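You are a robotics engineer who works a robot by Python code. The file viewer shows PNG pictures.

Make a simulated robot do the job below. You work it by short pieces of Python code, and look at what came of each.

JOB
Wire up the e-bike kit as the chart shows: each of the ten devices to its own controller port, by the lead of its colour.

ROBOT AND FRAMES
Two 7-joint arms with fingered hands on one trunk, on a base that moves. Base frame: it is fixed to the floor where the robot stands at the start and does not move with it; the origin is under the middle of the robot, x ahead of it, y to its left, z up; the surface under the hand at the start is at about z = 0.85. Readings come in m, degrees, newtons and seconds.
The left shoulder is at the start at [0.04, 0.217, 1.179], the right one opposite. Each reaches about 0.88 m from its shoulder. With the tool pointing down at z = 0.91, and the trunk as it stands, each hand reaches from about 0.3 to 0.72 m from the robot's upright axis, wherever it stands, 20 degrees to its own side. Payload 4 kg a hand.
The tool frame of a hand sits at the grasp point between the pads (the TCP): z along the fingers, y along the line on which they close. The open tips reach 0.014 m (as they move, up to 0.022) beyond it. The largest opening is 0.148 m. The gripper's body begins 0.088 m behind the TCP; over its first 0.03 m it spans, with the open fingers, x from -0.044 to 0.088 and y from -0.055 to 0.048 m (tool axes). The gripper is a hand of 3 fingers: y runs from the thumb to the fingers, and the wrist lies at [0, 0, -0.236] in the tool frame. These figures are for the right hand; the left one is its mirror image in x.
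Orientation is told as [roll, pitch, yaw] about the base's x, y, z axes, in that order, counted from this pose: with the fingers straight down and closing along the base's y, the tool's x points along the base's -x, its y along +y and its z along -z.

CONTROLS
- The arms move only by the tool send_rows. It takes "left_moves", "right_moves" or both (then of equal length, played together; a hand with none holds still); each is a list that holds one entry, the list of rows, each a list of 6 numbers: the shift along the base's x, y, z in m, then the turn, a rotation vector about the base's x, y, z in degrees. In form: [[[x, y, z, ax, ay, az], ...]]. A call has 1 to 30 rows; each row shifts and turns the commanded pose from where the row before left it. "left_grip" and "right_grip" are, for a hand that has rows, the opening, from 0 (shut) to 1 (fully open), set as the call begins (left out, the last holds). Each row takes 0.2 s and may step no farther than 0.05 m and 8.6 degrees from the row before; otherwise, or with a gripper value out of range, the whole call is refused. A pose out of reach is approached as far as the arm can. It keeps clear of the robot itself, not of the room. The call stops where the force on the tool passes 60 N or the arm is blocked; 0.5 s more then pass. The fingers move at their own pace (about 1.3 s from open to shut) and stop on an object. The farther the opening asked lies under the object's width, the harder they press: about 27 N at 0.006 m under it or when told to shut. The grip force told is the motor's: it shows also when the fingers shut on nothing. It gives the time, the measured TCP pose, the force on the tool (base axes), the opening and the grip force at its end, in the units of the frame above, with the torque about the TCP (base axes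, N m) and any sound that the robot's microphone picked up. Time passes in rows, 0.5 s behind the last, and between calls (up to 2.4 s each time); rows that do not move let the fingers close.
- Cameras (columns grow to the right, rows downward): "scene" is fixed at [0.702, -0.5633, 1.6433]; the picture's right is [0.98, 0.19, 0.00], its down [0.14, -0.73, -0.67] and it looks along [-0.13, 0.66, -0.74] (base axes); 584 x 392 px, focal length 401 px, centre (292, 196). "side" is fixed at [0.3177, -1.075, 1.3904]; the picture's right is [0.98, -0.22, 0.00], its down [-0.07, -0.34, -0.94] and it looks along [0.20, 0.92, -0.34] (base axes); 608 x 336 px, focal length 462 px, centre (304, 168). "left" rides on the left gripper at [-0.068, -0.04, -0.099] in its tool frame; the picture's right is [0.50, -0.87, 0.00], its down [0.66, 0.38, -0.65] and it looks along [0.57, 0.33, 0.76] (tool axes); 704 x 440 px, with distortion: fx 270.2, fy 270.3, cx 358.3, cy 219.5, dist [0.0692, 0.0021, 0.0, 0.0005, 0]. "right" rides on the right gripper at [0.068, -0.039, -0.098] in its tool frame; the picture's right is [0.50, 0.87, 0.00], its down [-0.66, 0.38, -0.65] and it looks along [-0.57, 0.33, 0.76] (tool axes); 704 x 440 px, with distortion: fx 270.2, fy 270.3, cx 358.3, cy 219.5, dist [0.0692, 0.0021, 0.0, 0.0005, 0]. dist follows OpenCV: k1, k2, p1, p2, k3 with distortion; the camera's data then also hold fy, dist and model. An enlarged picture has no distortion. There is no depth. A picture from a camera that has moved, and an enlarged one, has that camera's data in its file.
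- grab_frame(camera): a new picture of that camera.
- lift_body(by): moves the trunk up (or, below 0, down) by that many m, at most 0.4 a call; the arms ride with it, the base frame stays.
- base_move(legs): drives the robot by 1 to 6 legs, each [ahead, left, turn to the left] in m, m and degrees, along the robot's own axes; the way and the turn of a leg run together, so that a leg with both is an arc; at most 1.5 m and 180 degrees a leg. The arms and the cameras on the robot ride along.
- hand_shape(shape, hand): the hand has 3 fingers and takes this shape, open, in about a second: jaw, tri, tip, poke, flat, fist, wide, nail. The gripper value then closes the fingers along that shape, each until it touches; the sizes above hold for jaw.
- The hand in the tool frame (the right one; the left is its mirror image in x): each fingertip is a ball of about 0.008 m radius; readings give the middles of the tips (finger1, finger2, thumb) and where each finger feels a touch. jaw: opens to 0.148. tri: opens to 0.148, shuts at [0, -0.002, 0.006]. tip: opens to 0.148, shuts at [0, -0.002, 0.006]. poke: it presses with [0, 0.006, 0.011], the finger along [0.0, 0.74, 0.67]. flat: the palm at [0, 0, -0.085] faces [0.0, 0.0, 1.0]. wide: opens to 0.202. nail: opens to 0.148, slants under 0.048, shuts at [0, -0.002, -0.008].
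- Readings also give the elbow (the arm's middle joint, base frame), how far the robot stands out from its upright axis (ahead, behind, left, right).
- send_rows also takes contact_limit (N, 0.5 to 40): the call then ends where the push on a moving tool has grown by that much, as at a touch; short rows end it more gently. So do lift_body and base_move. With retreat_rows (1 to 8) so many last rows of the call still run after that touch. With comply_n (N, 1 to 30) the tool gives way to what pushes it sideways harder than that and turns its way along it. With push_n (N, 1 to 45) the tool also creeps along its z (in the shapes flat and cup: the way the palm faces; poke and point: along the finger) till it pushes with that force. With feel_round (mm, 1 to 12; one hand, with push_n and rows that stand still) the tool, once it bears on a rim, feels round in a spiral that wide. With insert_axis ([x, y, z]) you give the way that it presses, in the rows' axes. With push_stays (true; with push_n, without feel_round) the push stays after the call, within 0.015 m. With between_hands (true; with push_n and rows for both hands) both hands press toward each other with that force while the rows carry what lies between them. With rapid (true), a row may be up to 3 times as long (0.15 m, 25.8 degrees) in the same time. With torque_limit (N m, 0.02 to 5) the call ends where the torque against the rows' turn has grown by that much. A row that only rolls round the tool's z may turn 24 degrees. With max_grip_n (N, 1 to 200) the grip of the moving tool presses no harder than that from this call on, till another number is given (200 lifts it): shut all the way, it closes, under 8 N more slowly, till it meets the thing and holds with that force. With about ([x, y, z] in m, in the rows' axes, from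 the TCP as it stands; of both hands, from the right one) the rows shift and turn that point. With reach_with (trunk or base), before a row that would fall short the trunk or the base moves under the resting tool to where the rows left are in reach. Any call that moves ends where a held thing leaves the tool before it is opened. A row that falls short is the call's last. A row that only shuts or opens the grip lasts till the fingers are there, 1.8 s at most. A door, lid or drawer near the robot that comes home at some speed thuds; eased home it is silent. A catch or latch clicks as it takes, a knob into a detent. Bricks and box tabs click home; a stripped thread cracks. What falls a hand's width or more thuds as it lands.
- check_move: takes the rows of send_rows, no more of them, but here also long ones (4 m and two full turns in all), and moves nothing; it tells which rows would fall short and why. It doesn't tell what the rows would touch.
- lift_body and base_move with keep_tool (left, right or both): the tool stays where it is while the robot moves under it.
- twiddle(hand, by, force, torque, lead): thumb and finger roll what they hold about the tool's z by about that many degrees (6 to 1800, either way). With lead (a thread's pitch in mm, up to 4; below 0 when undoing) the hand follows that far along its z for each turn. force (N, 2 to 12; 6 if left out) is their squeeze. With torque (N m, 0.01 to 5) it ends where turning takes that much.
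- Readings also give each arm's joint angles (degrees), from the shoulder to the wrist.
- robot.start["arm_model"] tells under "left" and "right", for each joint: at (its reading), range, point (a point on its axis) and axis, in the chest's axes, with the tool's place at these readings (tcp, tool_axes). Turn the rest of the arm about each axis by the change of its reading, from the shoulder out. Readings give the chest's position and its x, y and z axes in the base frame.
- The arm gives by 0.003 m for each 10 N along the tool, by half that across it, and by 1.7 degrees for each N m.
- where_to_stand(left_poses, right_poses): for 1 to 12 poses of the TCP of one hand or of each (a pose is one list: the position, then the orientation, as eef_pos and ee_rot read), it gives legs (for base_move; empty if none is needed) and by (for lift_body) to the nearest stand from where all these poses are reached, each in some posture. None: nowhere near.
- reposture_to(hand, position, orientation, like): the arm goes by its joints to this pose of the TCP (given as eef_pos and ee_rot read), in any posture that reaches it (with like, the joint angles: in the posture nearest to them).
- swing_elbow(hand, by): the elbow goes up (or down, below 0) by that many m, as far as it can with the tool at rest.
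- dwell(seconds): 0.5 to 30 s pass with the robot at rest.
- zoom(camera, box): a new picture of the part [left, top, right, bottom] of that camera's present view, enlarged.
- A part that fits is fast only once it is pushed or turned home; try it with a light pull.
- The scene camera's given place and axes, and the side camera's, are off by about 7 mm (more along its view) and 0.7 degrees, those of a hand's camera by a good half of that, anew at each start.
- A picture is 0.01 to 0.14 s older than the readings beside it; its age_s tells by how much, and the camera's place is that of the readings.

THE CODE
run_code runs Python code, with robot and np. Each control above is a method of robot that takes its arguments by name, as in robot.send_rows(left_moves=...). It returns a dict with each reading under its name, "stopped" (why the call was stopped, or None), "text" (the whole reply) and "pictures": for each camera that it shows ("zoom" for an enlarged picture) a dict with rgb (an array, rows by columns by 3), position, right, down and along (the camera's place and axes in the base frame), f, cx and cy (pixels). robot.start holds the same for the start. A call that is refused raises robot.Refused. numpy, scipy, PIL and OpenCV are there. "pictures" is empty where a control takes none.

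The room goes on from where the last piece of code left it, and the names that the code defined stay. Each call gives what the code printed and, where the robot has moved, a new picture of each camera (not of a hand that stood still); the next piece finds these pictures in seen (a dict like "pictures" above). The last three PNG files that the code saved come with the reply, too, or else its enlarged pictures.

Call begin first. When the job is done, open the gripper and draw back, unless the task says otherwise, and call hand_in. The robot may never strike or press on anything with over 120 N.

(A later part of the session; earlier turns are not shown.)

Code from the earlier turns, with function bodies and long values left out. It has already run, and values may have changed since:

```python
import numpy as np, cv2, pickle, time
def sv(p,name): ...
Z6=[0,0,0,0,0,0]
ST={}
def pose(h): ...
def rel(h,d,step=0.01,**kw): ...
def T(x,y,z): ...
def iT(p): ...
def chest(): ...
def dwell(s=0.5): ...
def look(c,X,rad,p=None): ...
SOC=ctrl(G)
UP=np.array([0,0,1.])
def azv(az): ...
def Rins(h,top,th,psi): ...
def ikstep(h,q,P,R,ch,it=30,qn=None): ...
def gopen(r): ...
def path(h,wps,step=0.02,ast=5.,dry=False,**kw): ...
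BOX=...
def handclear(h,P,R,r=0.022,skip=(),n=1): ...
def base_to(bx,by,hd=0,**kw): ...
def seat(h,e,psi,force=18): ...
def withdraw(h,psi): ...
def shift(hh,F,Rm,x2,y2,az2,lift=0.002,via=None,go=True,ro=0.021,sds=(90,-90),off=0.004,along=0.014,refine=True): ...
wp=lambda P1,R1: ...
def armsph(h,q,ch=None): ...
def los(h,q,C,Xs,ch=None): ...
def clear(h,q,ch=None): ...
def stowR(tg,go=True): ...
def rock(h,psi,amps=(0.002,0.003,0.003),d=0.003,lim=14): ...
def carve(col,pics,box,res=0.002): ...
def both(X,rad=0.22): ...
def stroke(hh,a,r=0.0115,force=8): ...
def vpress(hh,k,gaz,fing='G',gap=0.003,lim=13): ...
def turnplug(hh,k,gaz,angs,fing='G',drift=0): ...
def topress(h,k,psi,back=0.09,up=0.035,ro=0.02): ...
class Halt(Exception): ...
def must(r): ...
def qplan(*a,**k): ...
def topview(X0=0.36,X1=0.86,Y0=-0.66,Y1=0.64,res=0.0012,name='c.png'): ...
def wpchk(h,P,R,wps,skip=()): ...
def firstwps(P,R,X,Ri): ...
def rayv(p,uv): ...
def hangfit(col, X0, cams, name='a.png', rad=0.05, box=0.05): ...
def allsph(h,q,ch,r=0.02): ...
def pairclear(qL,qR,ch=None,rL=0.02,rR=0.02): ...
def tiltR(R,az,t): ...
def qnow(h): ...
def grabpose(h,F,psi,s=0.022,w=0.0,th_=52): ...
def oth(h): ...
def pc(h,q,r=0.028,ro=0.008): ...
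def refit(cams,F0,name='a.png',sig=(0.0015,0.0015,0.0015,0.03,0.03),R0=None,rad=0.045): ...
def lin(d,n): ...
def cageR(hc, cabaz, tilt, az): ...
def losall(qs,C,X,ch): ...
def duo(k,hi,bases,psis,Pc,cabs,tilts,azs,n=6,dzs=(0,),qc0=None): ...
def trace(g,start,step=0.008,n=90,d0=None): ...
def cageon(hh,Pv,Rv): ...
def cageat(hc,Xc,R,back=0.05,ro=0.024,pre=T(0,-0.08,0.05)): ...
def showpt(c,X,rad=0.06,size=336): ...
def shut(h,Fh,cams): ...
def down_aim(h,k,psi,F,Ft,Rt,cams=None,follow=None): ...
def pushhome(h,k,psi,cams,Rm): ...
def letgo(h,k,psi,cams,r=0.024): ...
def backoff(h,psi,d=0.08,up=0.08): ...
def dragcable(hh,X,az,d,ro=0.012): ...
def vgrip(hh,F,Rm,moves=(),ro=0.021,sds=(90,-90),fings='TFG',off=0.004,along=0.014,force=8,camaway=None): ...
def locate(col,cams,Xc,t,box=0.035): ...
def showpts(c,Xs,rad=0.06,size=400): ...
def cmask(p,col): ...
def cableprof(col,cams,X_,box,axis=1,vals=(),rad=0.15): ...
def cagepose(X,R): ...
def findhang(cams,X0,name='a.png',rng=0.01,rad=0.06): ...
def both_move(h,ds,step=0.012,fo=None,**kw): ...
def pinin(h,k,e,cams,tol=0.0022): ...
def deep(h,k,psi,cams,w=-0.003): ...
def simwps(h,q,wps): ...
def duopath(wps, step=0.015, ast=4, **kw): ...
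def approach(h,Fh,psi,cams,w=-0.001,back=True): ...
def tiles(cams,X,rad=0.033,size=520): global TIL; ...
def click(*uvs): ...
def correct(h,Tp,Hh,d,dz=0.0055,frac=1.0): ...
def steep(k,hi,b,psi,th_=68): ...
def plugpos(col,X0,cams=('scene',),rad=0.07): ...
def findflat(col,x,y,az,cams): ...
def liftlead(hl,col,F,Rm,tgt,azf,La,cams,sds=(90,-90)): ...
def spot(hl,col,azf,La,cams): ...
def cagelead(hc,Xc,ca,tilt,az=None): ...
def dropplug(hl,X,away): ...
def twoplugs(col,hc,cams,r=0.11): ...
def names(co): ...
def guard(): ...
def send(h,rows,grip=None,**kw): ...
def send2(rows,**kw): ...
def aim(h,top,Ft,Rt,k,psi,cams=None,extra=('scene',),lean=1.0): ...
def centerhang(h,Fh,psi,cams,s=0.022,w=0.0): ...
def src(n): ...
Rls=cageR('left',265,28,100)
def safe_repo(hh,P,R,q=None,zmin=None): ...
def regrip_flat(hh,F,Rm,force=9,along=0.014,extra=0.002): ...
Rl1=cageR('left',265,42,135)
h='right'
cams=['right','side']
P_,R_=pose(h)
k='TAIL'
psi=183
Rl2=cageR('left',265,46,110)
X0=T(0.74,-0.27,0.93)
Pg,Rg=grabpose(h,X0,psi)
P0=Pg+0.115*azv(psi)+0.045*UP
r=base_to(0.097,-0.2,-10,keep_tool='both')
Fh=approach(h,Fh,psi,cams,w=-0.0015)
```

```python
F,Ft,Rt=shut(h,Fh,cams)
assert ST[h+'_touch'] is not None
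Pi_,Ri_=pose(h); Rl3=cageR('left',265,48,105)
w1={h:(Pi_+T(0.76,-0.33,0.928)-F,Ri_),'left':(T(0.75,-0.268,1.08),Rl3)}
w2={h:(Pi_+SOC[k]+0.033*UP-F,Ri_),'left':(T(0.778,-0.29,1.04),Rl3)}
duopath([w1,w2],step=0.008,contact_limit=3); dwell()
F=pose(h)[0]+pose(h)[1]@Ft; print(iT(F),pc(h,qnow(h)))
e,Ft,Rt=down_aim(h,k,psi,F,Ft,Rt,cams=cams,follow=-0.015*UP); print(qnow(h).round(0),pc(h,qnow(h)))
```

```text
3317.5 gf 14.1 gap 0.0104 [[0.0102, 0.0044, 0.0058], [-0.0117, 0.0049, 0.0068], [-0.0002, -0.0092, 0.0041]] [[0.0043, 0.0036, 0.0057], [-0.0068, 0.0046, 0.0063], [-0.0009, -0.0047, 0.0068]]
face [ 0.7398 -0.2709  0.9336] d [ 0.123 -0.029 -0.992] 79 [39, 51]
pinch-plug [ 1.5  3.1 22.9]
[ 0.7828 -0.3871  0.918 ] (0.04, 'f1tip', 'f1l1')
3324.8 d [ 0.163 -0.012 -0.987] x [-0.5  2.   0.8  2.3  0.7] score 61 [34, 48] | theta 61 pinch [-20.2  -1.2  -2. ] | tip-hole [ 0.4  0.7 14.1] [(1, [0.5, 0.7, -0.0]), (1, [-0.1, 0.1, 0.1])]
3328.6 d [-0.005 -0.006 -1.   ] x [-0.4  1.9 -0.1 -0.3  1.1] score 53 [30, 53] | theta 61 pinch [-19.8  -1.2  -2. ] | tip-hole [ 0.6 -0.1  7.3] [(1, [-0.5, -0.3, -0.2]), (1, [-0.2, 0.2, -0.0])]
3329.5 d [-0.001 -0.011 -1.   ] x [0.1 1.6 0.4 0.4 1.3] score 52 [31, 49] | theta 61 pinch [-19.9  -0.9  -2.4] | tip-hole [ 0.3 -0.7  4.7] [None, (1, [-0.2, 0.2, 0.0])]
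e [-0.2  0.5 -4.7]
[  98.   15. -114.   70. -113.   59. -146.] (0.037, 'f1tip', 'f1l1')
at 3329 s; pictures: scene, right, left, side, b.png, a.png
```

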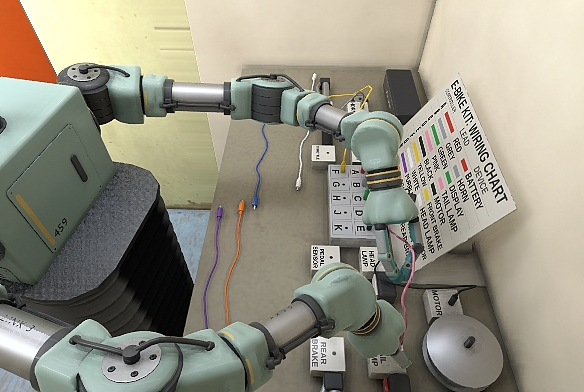

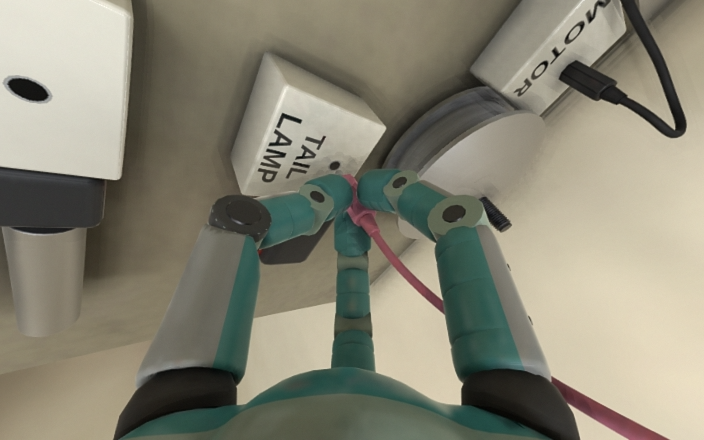

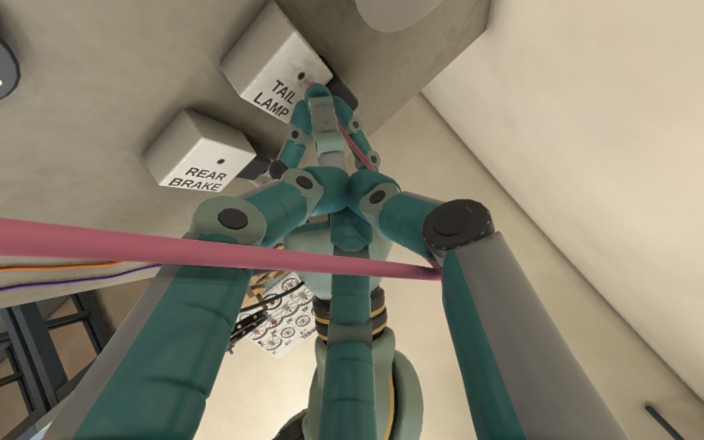

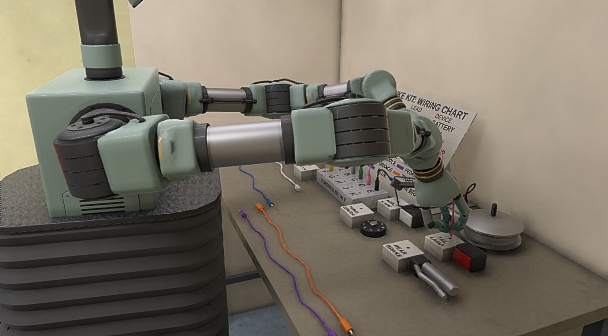

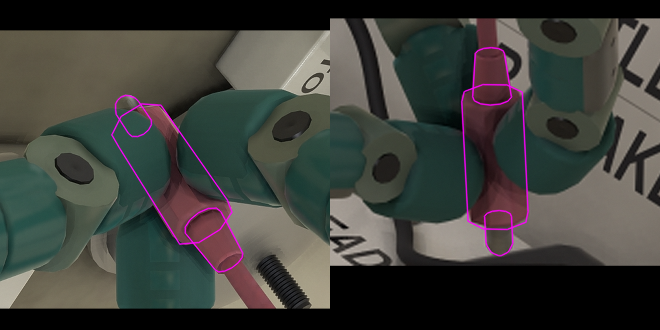

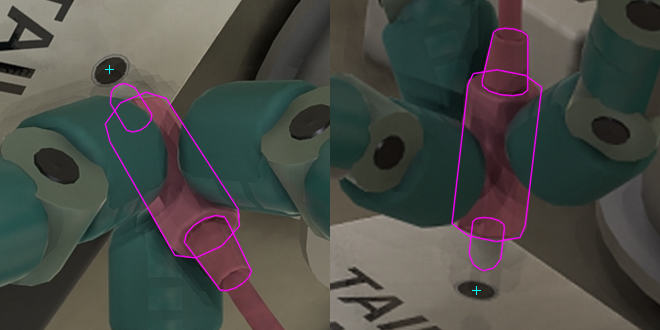

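```python
F,Rm=pinin(h,k,e,cams,tol=0.0025)
tiles(cams,SOC[k]+0.004*UP,rad=0.016,size=380)
```

```text
pin in F [0.2 0.8 3.4] True
reg [None, None]
TAIL face-hole mm [0.4 0.2 6.8] d [-0.    -0.017 -1.   ] 64 [33, 49]
at 3331 s; pictures: scene, right, side, c.png, a.png
```

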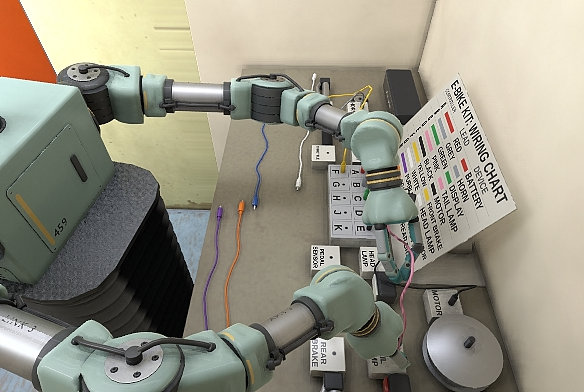

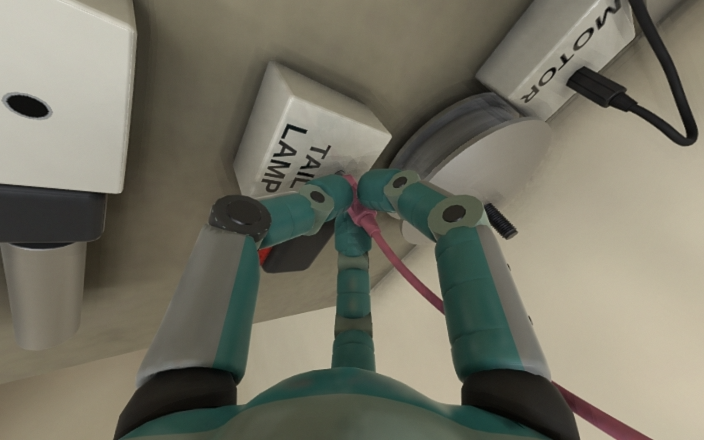

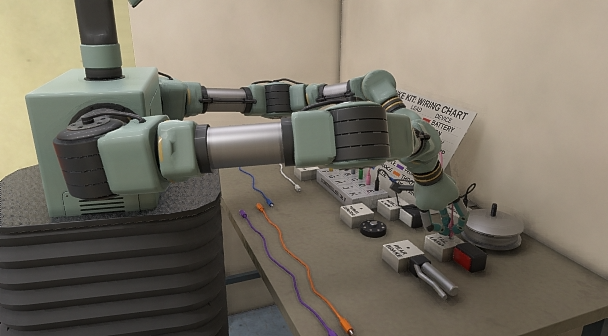

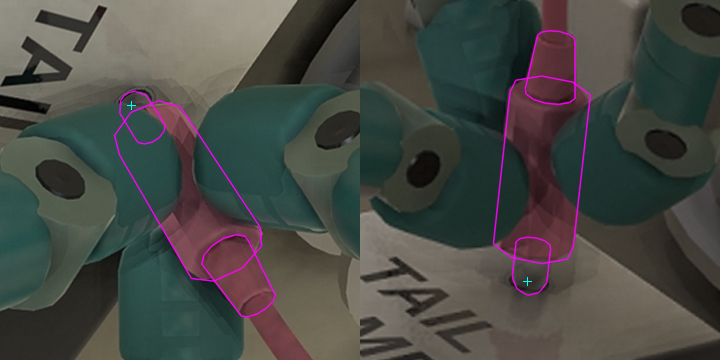

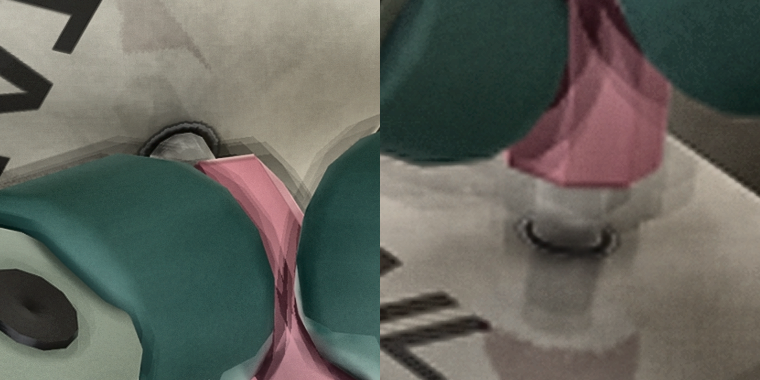

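```python
def finish(h,k,psi,cams,Rm,r=0.024,d=0.05,up=0.06):
    send(h,[Z6],grip=gopen(0.0095),max_grip_n=16)
    res,F,Rm=pushhome(h,k,psi,cams,Rm)
    if res!='snap' or (F-SOC[k])[2]>0.002: raise Halt()
    F=letgo(h,k,psi,cams,r=r)
    if abs((F-SOC[k])[2])>0.0015: raise Halt()
    backoff(h,psi,d=d,up=up)
finish(h,k,psi,cams,Rm)
```

```text
3332.8 [ 0.7766 -0.3833  0.9137] F [-0.7 -0.3  6.6] gf 16.1 [[0.0049, 0.0042, 0.0046], [-0.0075, 0.0049, 0.0056], [-0.0009, -0.0047, 0.0071]]
3333.8 [ 0.7766 -0.3834  0.9115] F [-1.5 -1.1 10.1] gf 16.1 [[0.0049, 0.005, 0.0055], [-0.0072, 0.0054, 0.0047], [-0.0011, -0.0041, 0.0068]]
  >> heard: snap
3334.9 [ 0.7767 -0.3838  0.9065] F [-1.4 -0.2  8.7] gf 15.6 [[0.0048, 0.0051, 0.0054], [-0.0068, 0.0063, 0.0047], [-0.0018, -0.0036, 0.0072]]
snap
home [ 0.7767 -0.3837  0.9063] [-2.3 -0.6 12.1] True
reg [None, None]
TAIL face-hole mm [ 0.3 -0.2 -1.5] d [-0.024 -0.017 -1.   ] 44 [30, 33]
unloaded [-0.7  0.6  5.8]
[-0.1  0.3  3. ] [None, None, [-0.0063, -0.0255, 0.0155]]
TAIL face-hole mm [ 0.1 -0.2 -0.1] d [ 0.008 -0.007 -1.   ] 137 [84, 78]
at 3350 s; pictures: scene, right, side, a.png
```

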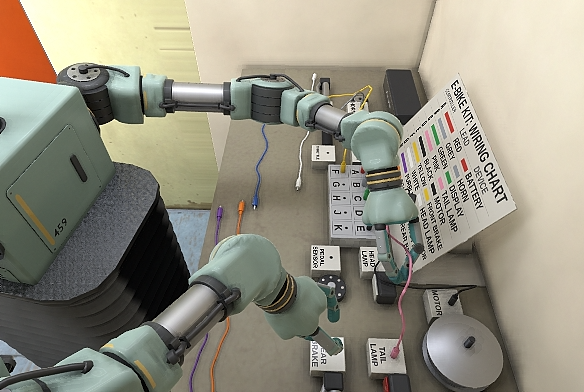

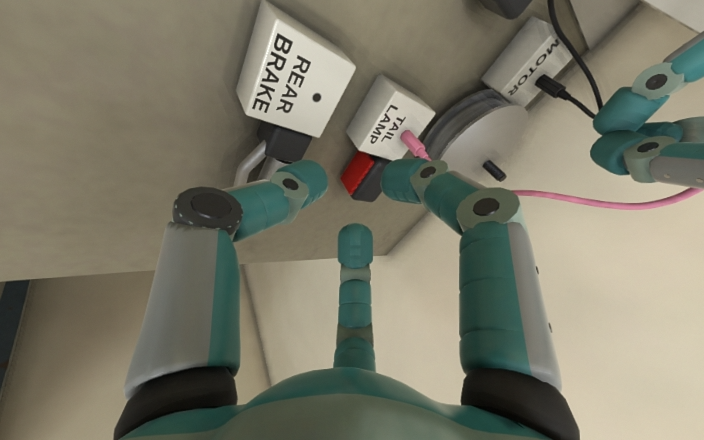

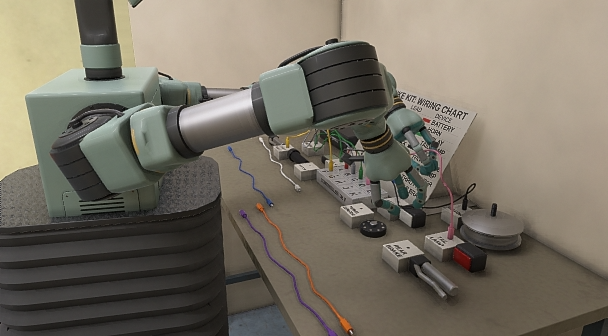

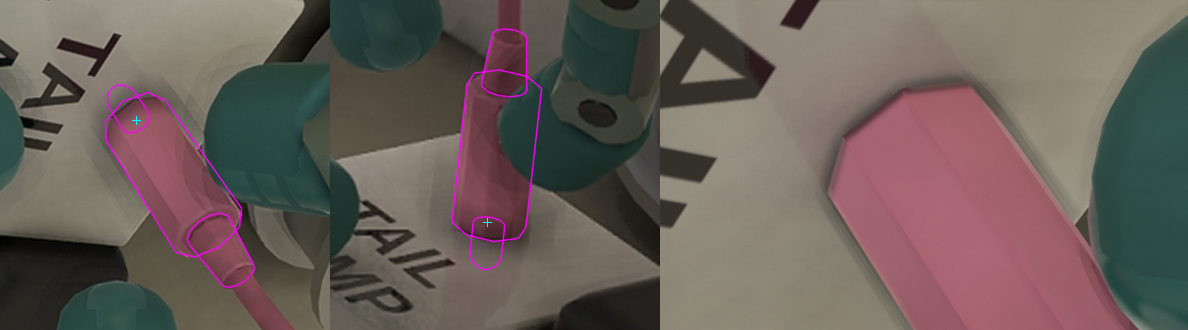

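```python
Pv,Rv=grabpose('right',T(0.66,-0.23,0.96),185)
q,e_=ikstep('right',qnow('right'),Pv,Rv,chest(),80); print(q.round(0),e_,pc('right',q))
Rrel=cageR('left',265,35,115); tg=T(0.84,-0.28,1.015)
print(simwps('left',qnow('left'),[(tg,Rrel),(tg-0.1*Rrel[:,2],Rrel)]),handclear('left',tg,Rrel,0.05,n=3))
print(BOX)
sv(np.hstack([showpt(c,T(0.81,-0.21,0.91),0.1,400) for c in ('scene','side','right')]),'a.png')
```

```text
[ 109.    6. -114.  104. -139.   73. -104.] 0.00014702422318304815 (0.071, 'f2k2', 'f2tip')
([array([  90.,    9.,  -76.,   32., -106.,   80.,    2.]), array([  96.,   20.,  -77.,   50., -106.,   87.,    9.])], np.float64(0.0001), 30, (0.143, 'chart')) [(0.048, 'cam', 'chart'), (0.0505, 'Tk2', 'chart'), (0.0528, 'Tl2', 'chart')]
{'ctrl': (0.674, 0.78, -0.121, 0.111, 0.891), 'ped': (0.632, 0.7, -0.272, -0.205, 0.872), 'headlamp': (0.752, 0.805, -0.272, -0.208, 0.896), 'rearbrake': (0.638, 0.695, -0.56, -0.417, 0.885), 'taillamp': (0.748, 0.8, -0.485, -0.417, 0.893), 'throttle': (0.642, 0.69, 0.196, 0.325, 0.886), 'display': (0.745, 0.8, 0.196, 0.265, 0.876), 'frontbrake': (0.638, 0.695, 0.406, 0.55, 0.885), 'horn': (0.74, 0.805, 0.406, 0.47, 0.882), 'battery': (0.875, 0.955, 0.297, 0.55, 0.92), 'THR': (np.float64(0.6275999999999999), np.float64(0.6926), np.float64(0.1322), np.float64(0.1962), np.float64(0.8851999999999998)), 'DISP': (np.float64(0.7373999999999999), np.float64(0.8024), np.float64(0.1322), np.float64(0.1962), np.float64(0.8851999999999998)), 'HORN': (np.float64(0.7373999999999999), np.float64(0.8024), np.float64(0.3425), np.float64(0.4065), np.float64(0.8851999999999998)), 'FRONT': (np.float64(0.6275999999999998), np.float64(0.6925999999999999), np.float64(0.3425), np.float64(0.4065), np.float64(0.8851999999999998)), 'BATT': (np.float64(0.8673999999999998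), np.float64(0.9323999999999999), np.float64(0.2325), np.float64(0.2965), np.float64(0.8851999999999998)), 'PED': (np.float64(0.6275999999999999), np.float64(0.6926), np.float64(-0.2077), np.float64(-0.1437), np.float64(0.8851999999999998)), 'HEAD': (np.float64(0.7371999999999999), np.float64(0.8021999999999999), np.float64(-0.2077), np.float64(-0.1437), np.float64(0.8851999999999998)), 'MOTOR': (np.float64(0.8669999999999999), np.float64(0.9319999999999999), np.float64(-0.3074), np.float64(-0.24339999999999998), np.float64(0.8851999999999998)), 'TAIL': (np.float64(0.737), np.float64(0.802), np.float64(-0.4173), np.float64(-0.35329999999999995), np.float64(0.8851999999999998)), 'REAR': (np.float64(0.6275999999999999), np.float64(0.6926), np.float64(-0.4173), np.float64(-0.35329999999999995), np.float64(0.8851999999999998))}
at 3350 s; pictures: a.png
```

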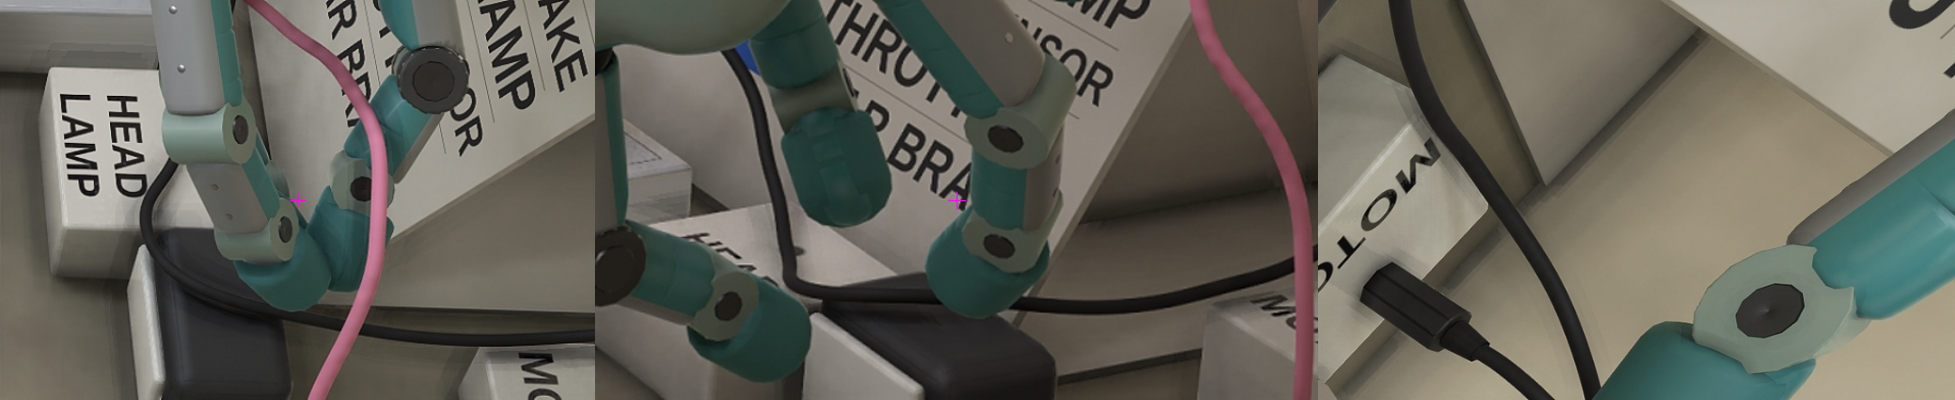

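```python
must(path('left',[(tg,Rrel)],step=0.006,contact_limit=2.5))
send('left',[Z6]*6,grip=gopen(0.05)); dwell(1)
sv(np.hstack([showpt(c,T(0.82,-0.25,0.98),0.14,380) for c in ('scene','side','left')]),'a.png')
```

```text
sim [  90.    9.  -76.   32. -106.   80.    2.] 0.0001 30 (0.143, 'chart')
at 3357 s; pictures: scene, left, side, a.png
```

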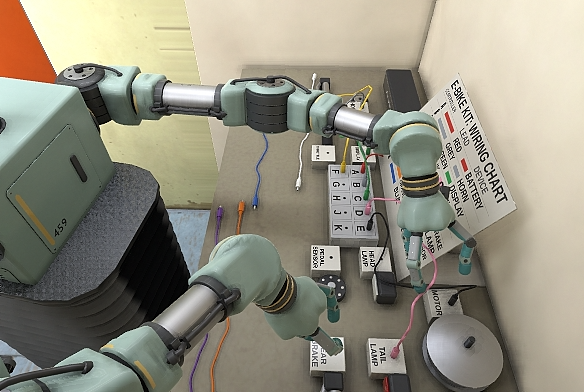

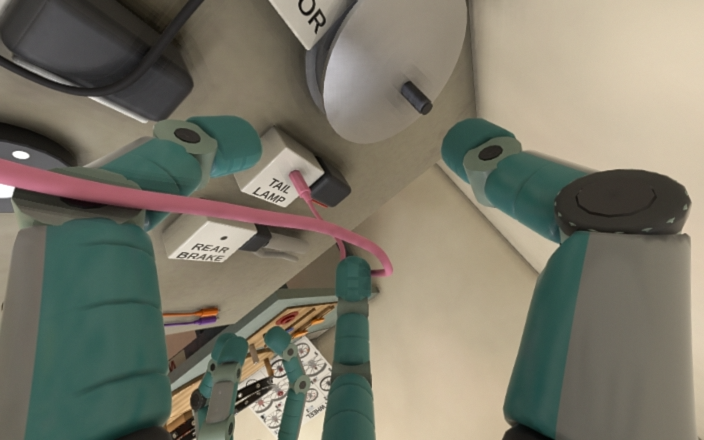

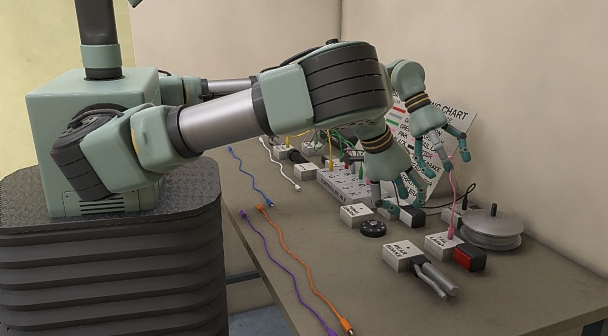

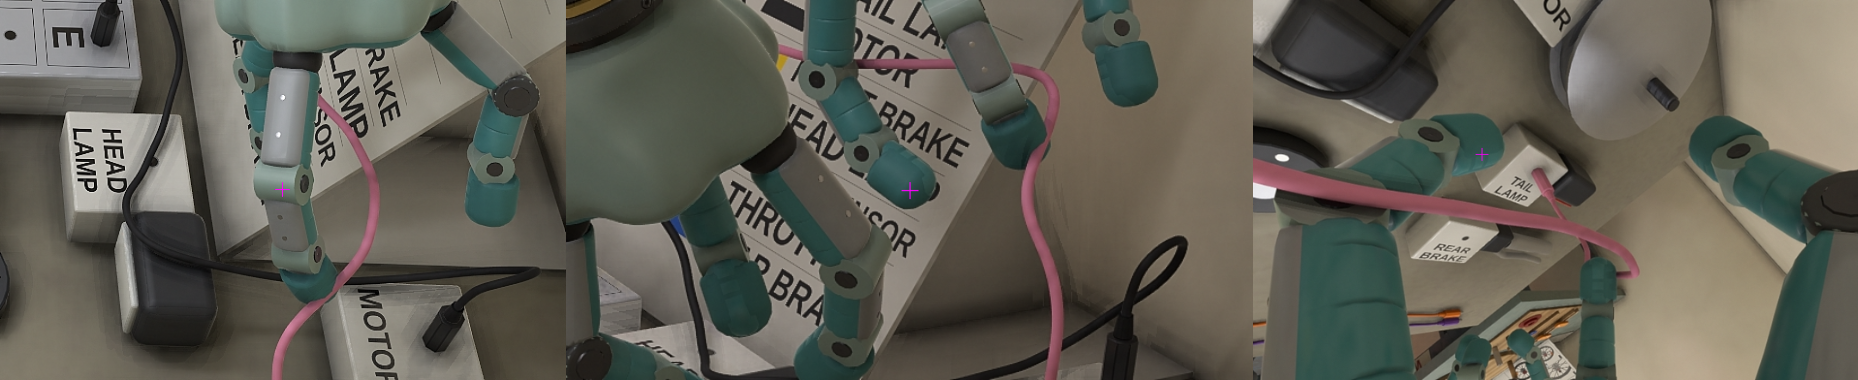

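```python
must(rel('left',T(-0.012,0,0),step=0.004,contact_limit=2))
P_,R_=pose('left'); print(handclear('left',P_,R_,0.07,n=3))
send('left',[Z6]*4,grip=gopen(0.07)); dwell(1)
sv(np.hstack([showpt(c,T(0.82,-0.25,0.98),0.14,380) for c in ('scene','side','left')]),'a.png')
```

```text
[(0.0523, 'Tk2', 'chart'), (0.0523, 'Tl2', 'chart'), (0.0536, 'Tk1', 'chart')]
at 3362 s; pictures: scene, left, side, a.png
```

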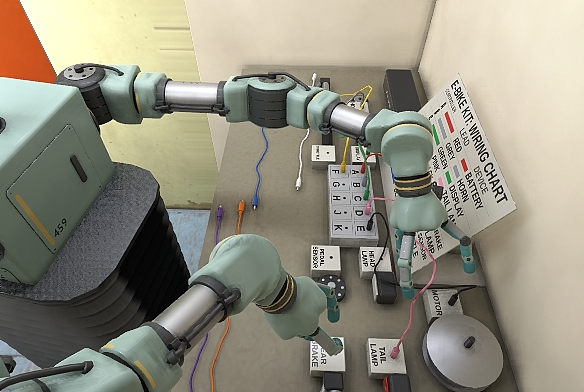

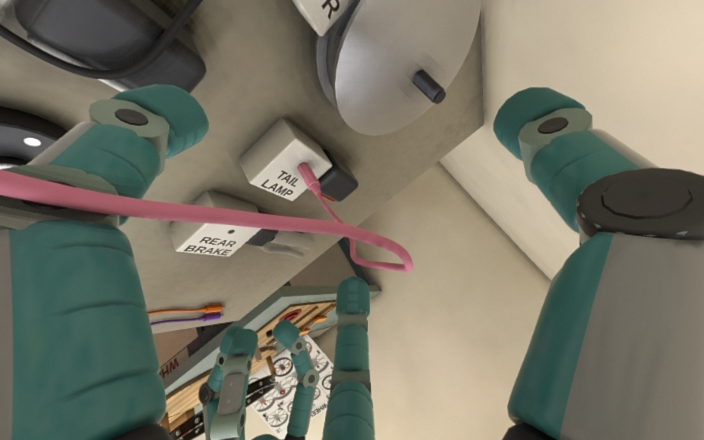

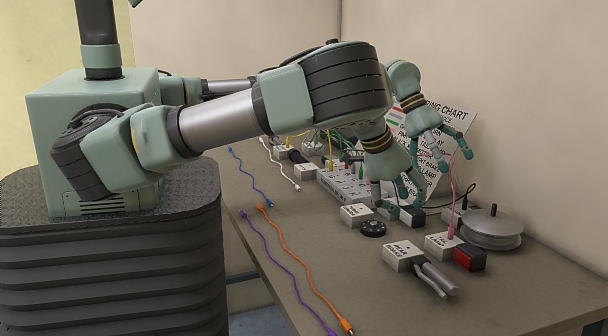

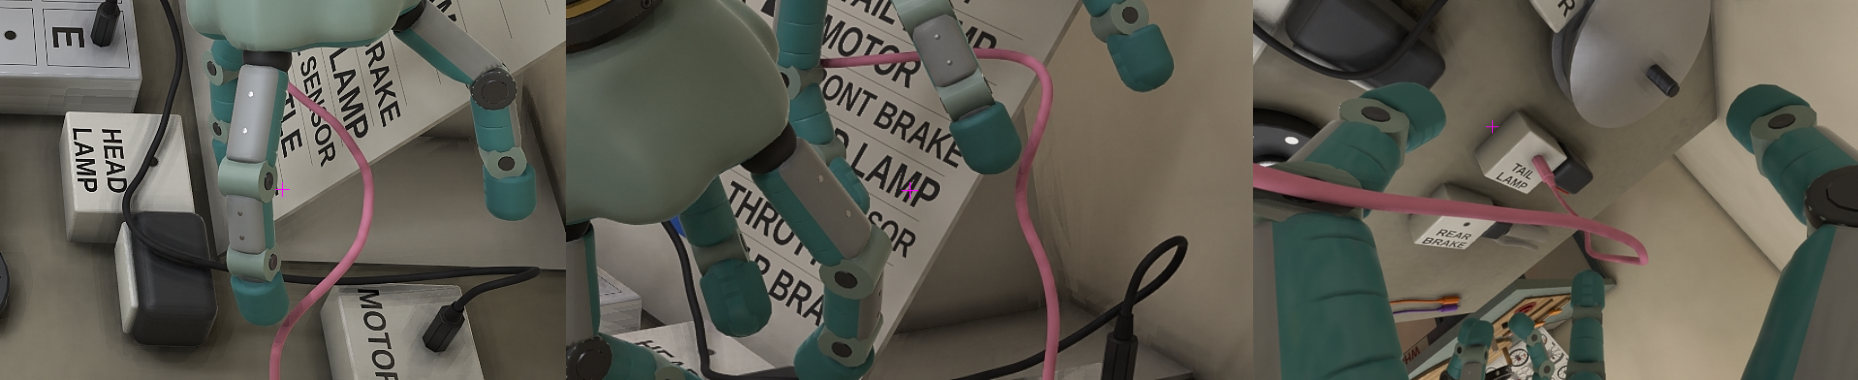

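```python
must(rel('left',T(-0.02,0.012,0.04),step=0.005,contact_limit=1.8))
must(rel('left',T(-0.025,0.03,0.07),step=0.006,contact_limit=1.8)); dwell(1)
sv(np.hstack([showpt(c,T(0.81,-0.2,0.96),0.14,380) for c in ('scene','side','left')]),'a.png')
```

```text
at 3370 s; pictures: scene, left, side, a.png
```

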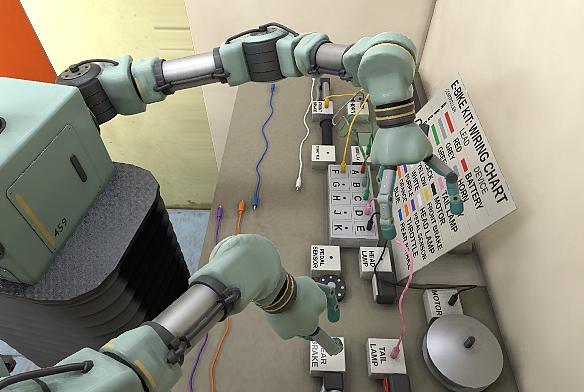

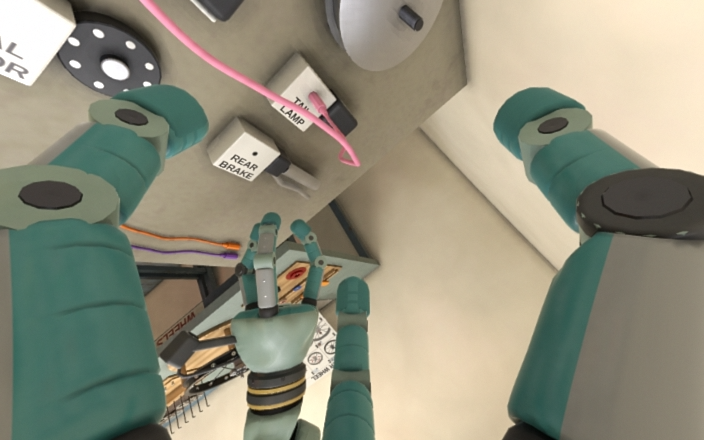

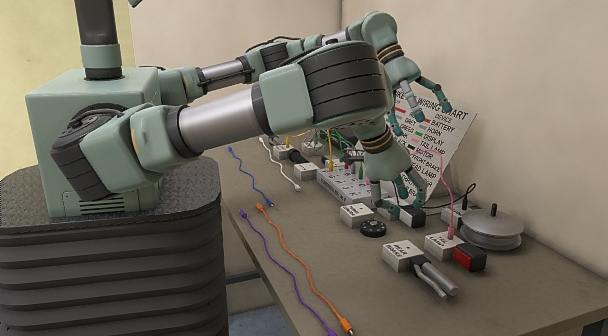

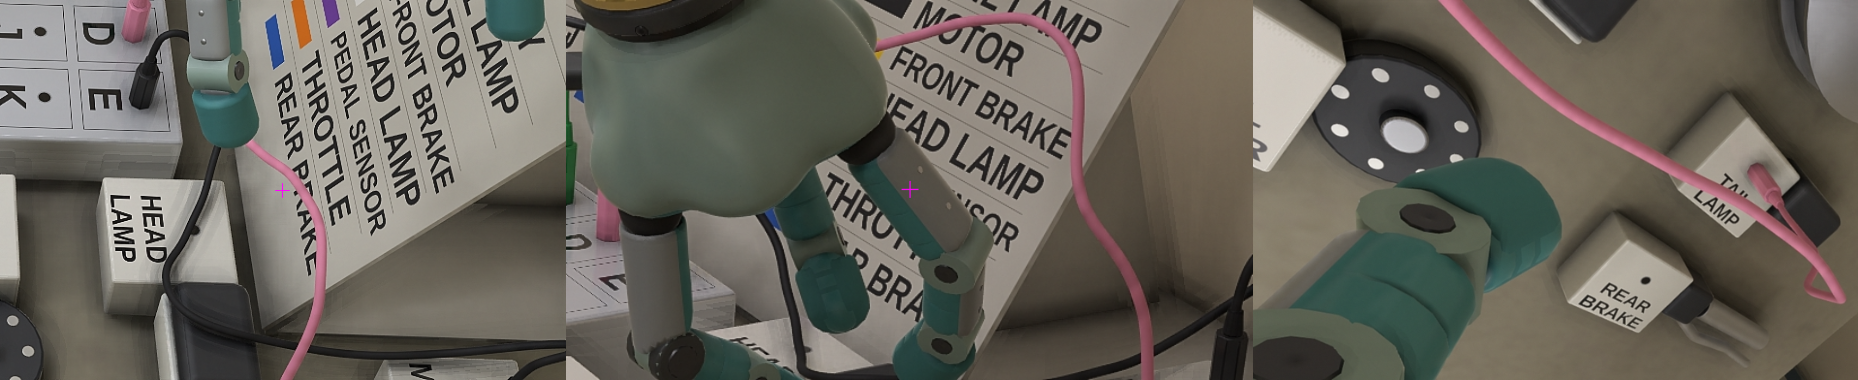

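```python
send('left',[Z6],grip=gopen(0.026))
must(path('left',[(T(0.72,-0.13,1.2),Rrel),(T(0.60,0.05,1.2),Rls)],step=0.025,contact_limit=5))
Pv,Rv=grabpose('right',T(0.665,-0.20,0.925),190)
must(path('right',[(T(0.64,-0.28,1.0),Rv),(Pv,Rv)],step=0.02,contact_limit=4)); dwell()
pics=[look(c,T(0.78,-0.2,1.0),0.18) for c in ('scene','side')]
g=carve('pink',pics,[(0.72,0.86),(-0.40,-0.03),(0.93,1.1)],0.0012)
for y in np.arange(-0.36,-0.04,0.04):
    m_=g[np.abs(g[:,1]-y)<0.002]
    if len(m_): print(m_.mean(0).round(3),m_.std(0).round(3))
tiles(['right','scene','side'],T(0.78,-0.185,0.915),rad=0.06,size=520)
```

```text
sim [ 117.   65.  -83.   91. -100.  121.    0.] 0.0 43 (0.259, 'wall')
sim [ 104.    3. -115.  101. -142.   70. -105.] 0.0001 22 (0.204, 'table')
[ 0.787 -0.32   1.045] [0.002 0.001 0.011]
[ 0.792 -0.28   1.059] [0.002 0.001 0.001]
[ 0.782 -0.24   1.042] [0.004 0.001 0.004]
[ 0.734 -0.2    1.08 ] [0.019 0.001 0.03 ]
[ 0.77  -0.16   1.019] [0.015 0.001 0.002]
[ 0.754 -0.12   0.998] [0.017 0.001 0.009]
[ 0.758 -0.08   0.966] [0.008 0.001 0.009]
at 3397 s; pictures: scene, right, left, side, a.png
```

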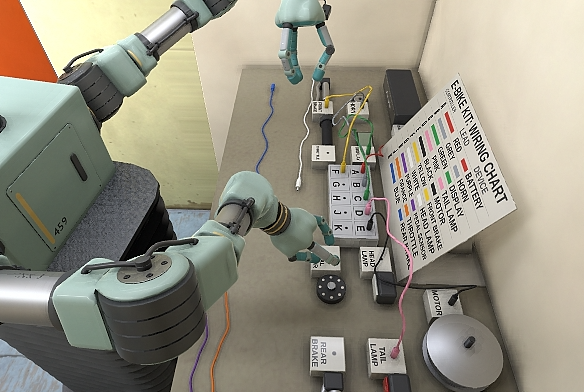

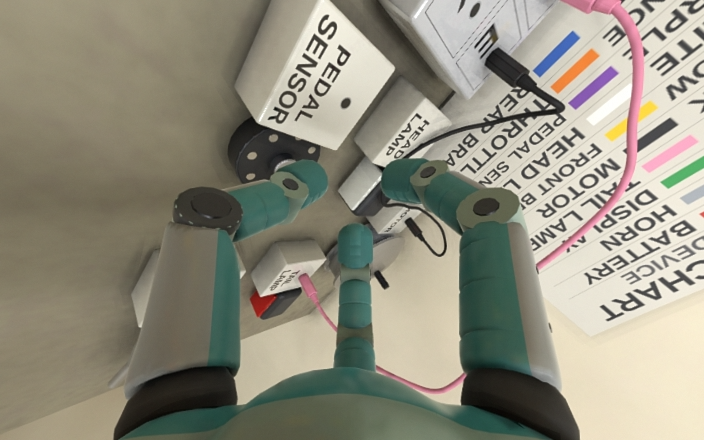

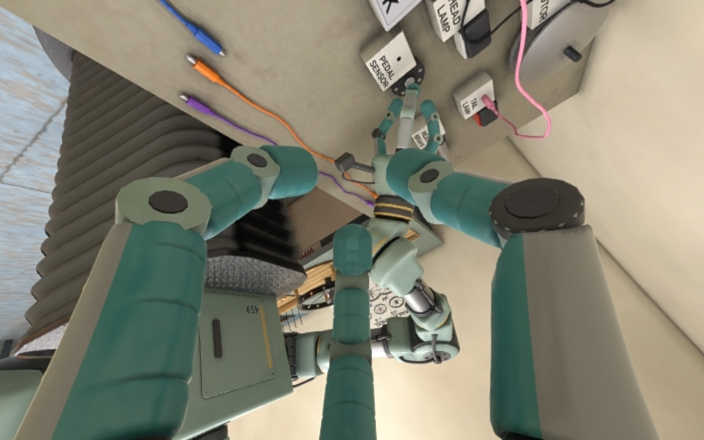

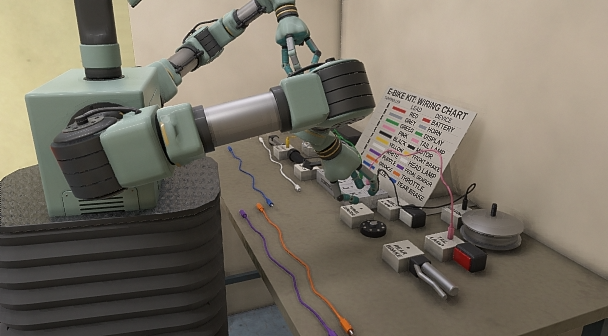

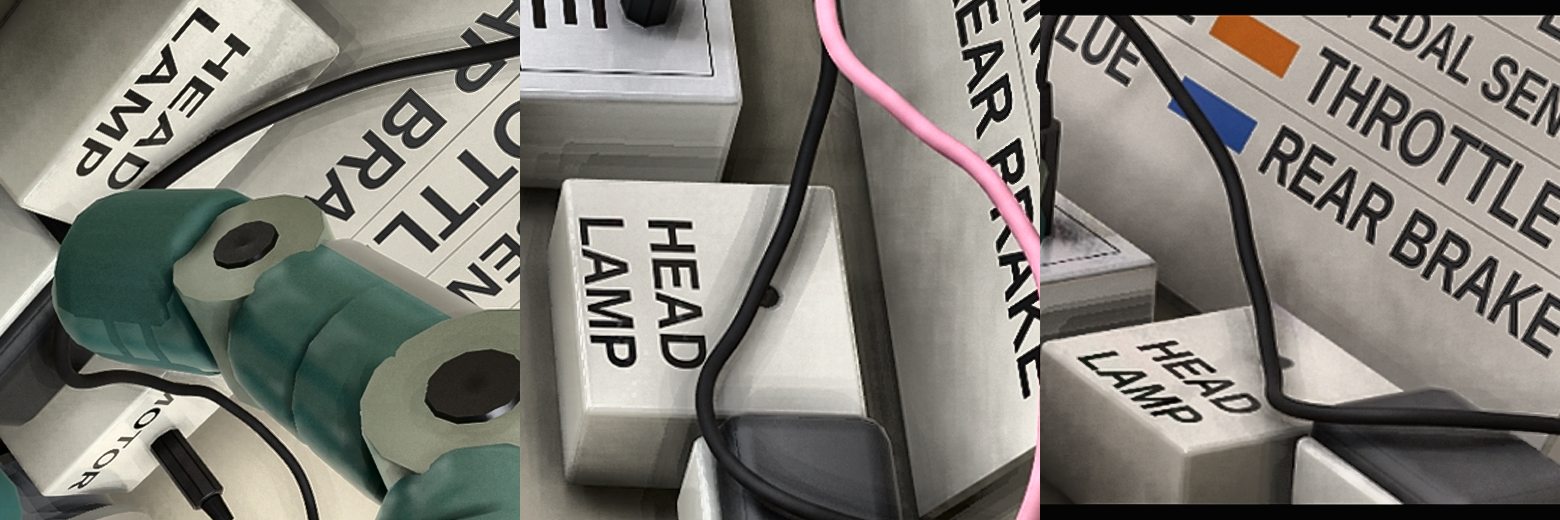

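```python
def curve2(A,B):
    # A,B: pixel polylines in two tiles; for each point of A find the best match on B
    Bd=np.vstack([np.linspace(B[i],B[i+1],25) for i in range(len(B)-1)])
    for a in A:
        rs=[click(a,tuple(b)) for b in Bd]; X_,r_=min(rs,key=lambda t:np.abs(t[1]).sum()); print(a,iT(X_).round(4),r_)
curve2([(826,80),(800,180),(772,262),(745,312),(715,365),(705,410),(725,462),(770,497)],[(1130,25),(1185,95),(1225,165),(1245,240),(1265,320),(1274,395),(1310,412),(1400,414),(1550,424)])
```

```text
(826, 80) [ 0.7982 -0.1293  0.9068] [0.1 0.1]
(800, 180) [ 0.7916 -0.15    0.8956] [0.1 0.1]
(772, 262) [ 0.7847 -0.1676  0.8875] [0. 0.]
(745, 312) [ 0.777  -0.1813  0.8875] [0. 0.]
(715, 365) [ 0.7685 -0.1959  0.8882] [0.1 0.1]
(705, 410) [ 0.7641 -0.2106  0.8928] [0.1 0.1]
(725, 462) [ 0.7662 -0.2262  0.8973] [0.1 0.1]
(770, 497) [ 0.7745 -0.2356  0.8996] [0.3 0.3]
at 3397 s; pictures: none, as the robot has not moved
```

```python
Rsw=Rins('right','T',52,185)
send('right',[Z6]*3,grip=gopen(0.008),max_grip_n=5); print(ST['right_fingertips'])
tipT=np.array(ST['right_fingertips'][2])
def swp(x,y,z): return T(x,y,z+0.009)-Rsw@tipT
print([iT(Rsw@(np.array(t_)-tipT)).round(4) for t_ in ST['right_fingertips']])
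print(handclear('right',swp(0.752,-0.187,0.888),Rsw,0.008,n=3),handclear('right',swp(0.815,-0.187,0.888),Rsw,0.008,n=3))
must(path('right',[(swp(0.72,-0.187,0.91),Rsw),(swp(0.75,-0.187,0.895),Rsw)],step=0.008,contact_limit=2.5))
r=rel('right',[0,0,-0.014],step=0.001,contact_limit=1.5); print(iT(pose('right')[0]+Rsw@tipT),r.get('right_touch'),iT(r['right_force']))
sv(np.hstack([showpt(c,T(0.77,-0.187,0.895),0.05,380) for c in ('right','side')]),'a.png')
```

```text
[[0.0067, 0.0055, 0.0059], [-0.0059, 0.0037, 0.0057], [-0.0003, -0.0058, 0.0058]]
[array([0.0083, 0.0078, 0.0069]), array([ 0.0079, -0.0049,  0.0059]), array([0., 0., 0.])]
[(0.0021, 'Ttip', 'HEAD'), (0.0072, 'Tk1', 'HEAD'), (0.0079, 'f2tip', 'headlamp')] [(0.0014, 'Tk1', 'HEAD'), (0.0063, 'Ttip', 'HEAD'), (0.0079, 'Tl2', 'HEAD')]
sim [  96.   -6. -115.   71. -133.   62. -118.] 0.0 17 (0.153, 'PED')
STOPPED: stopped in row 14 (right hand): the force on the tool changed by as much as was asked; the commanded pose now lies on the row's line, as far along as the tool got
[ 0.7502 -0.1872  0.8919] None [-0.6243 -0.1015  0.8   ]
at 3407 s; pictures: scene, right, side, a.png
```

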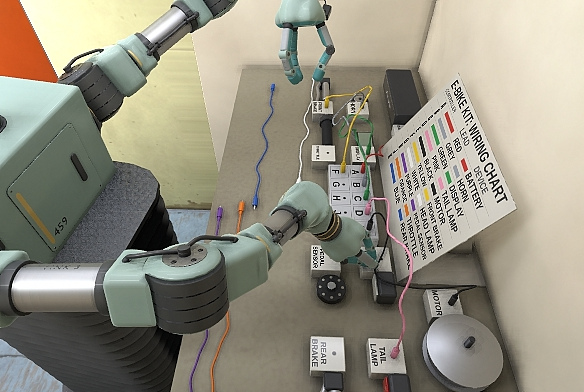

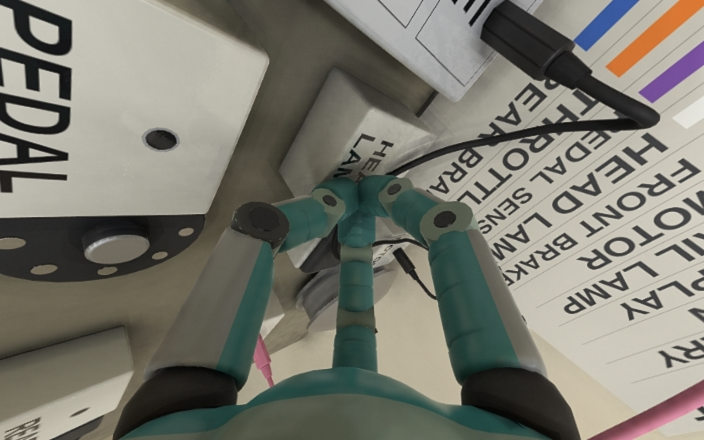

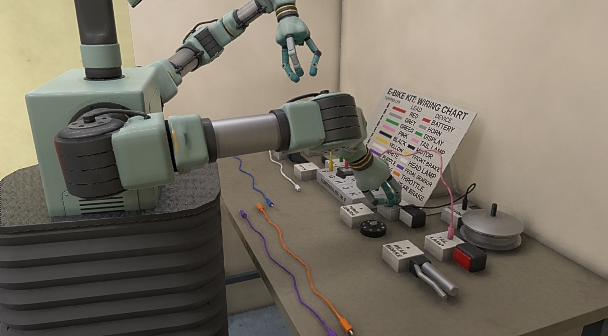

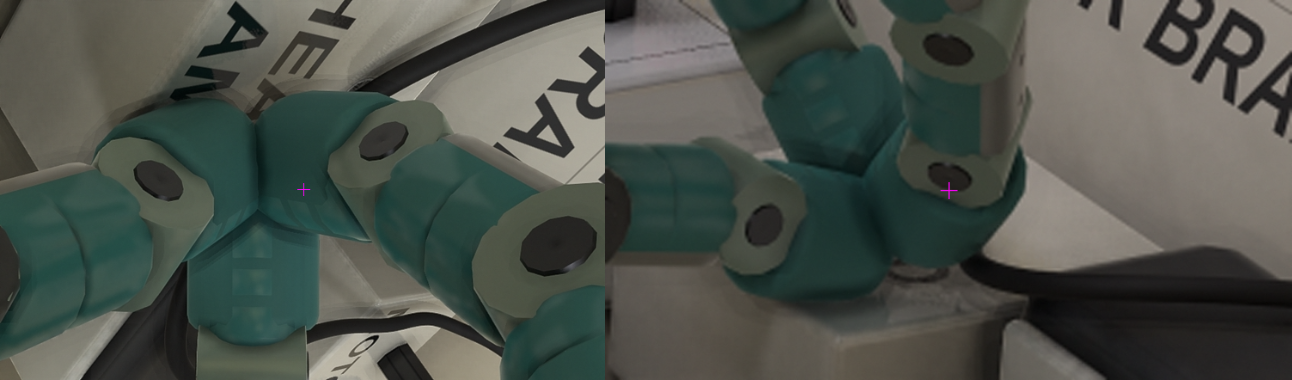

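```python
Rsw=Rins('right','T',59,185)
x_=iT(pose('right')[0]+pose('right')[1]@tipT)
def swp(x,y,z): return T(x,y,z)-Rsw@tipT
must(path('right',[(swp(x_[0],-0.187,x_[2]+0.0012),Rsw)],step=0.003,ast=2,contact_limit=3))
r=rel('right',T(0.062,0.002,0),step=0.003,contact_limit=4); print(iT(pose('right')[0]+Rsw@tipT),r.get('right_touch'),iT(r['right_force']))
sv(np.hstack([showpt(c,T(0.80,-0.19,0.895),0.06,380) for c in ('right','side')]),'a.png')
```

```text
sim [  94.   -8. -114.   62. -122.   64. -131.] 0.0 15 (0.137, 'cableE')
[ 0.8138 -0.185   0.8932] None [-1.5954  0.1571  0.5   ]
at 3414 s; pictures: scene, right, side, a.png
```

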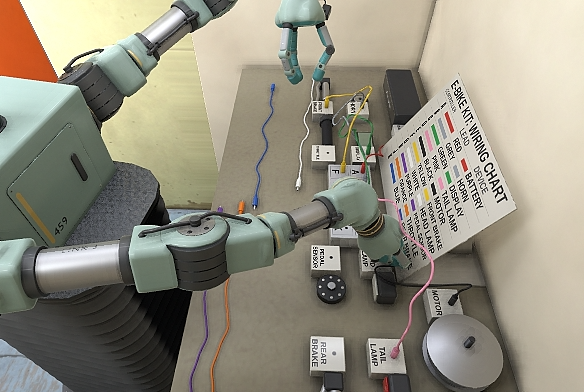

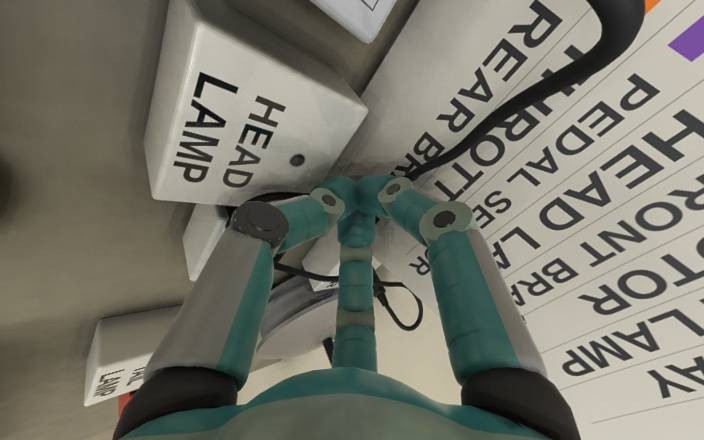

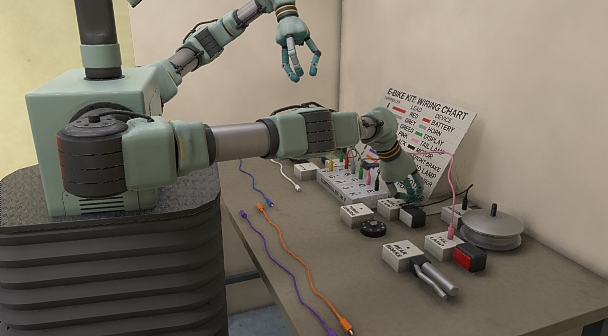

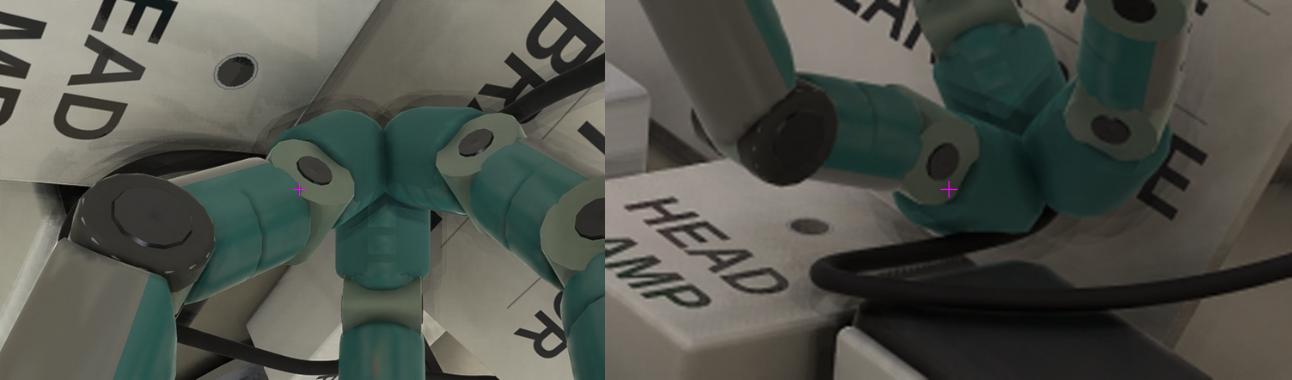

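```python
must(rel('right',T(-0.012,0,0.012),step=0.003,contact_limit=3))
must(rel('right',T(-0.10,-0.01,0.04),step=0.008,contact_limit=3)); dwell(2)
sv(np.hstack([showpt(c,T(0.79,-0.19,0.92),0.09,380) for c in ('right','side','scene')]),'a.png')
```

```text
at 3423 s; pictures: scene, right, side, a.png
```

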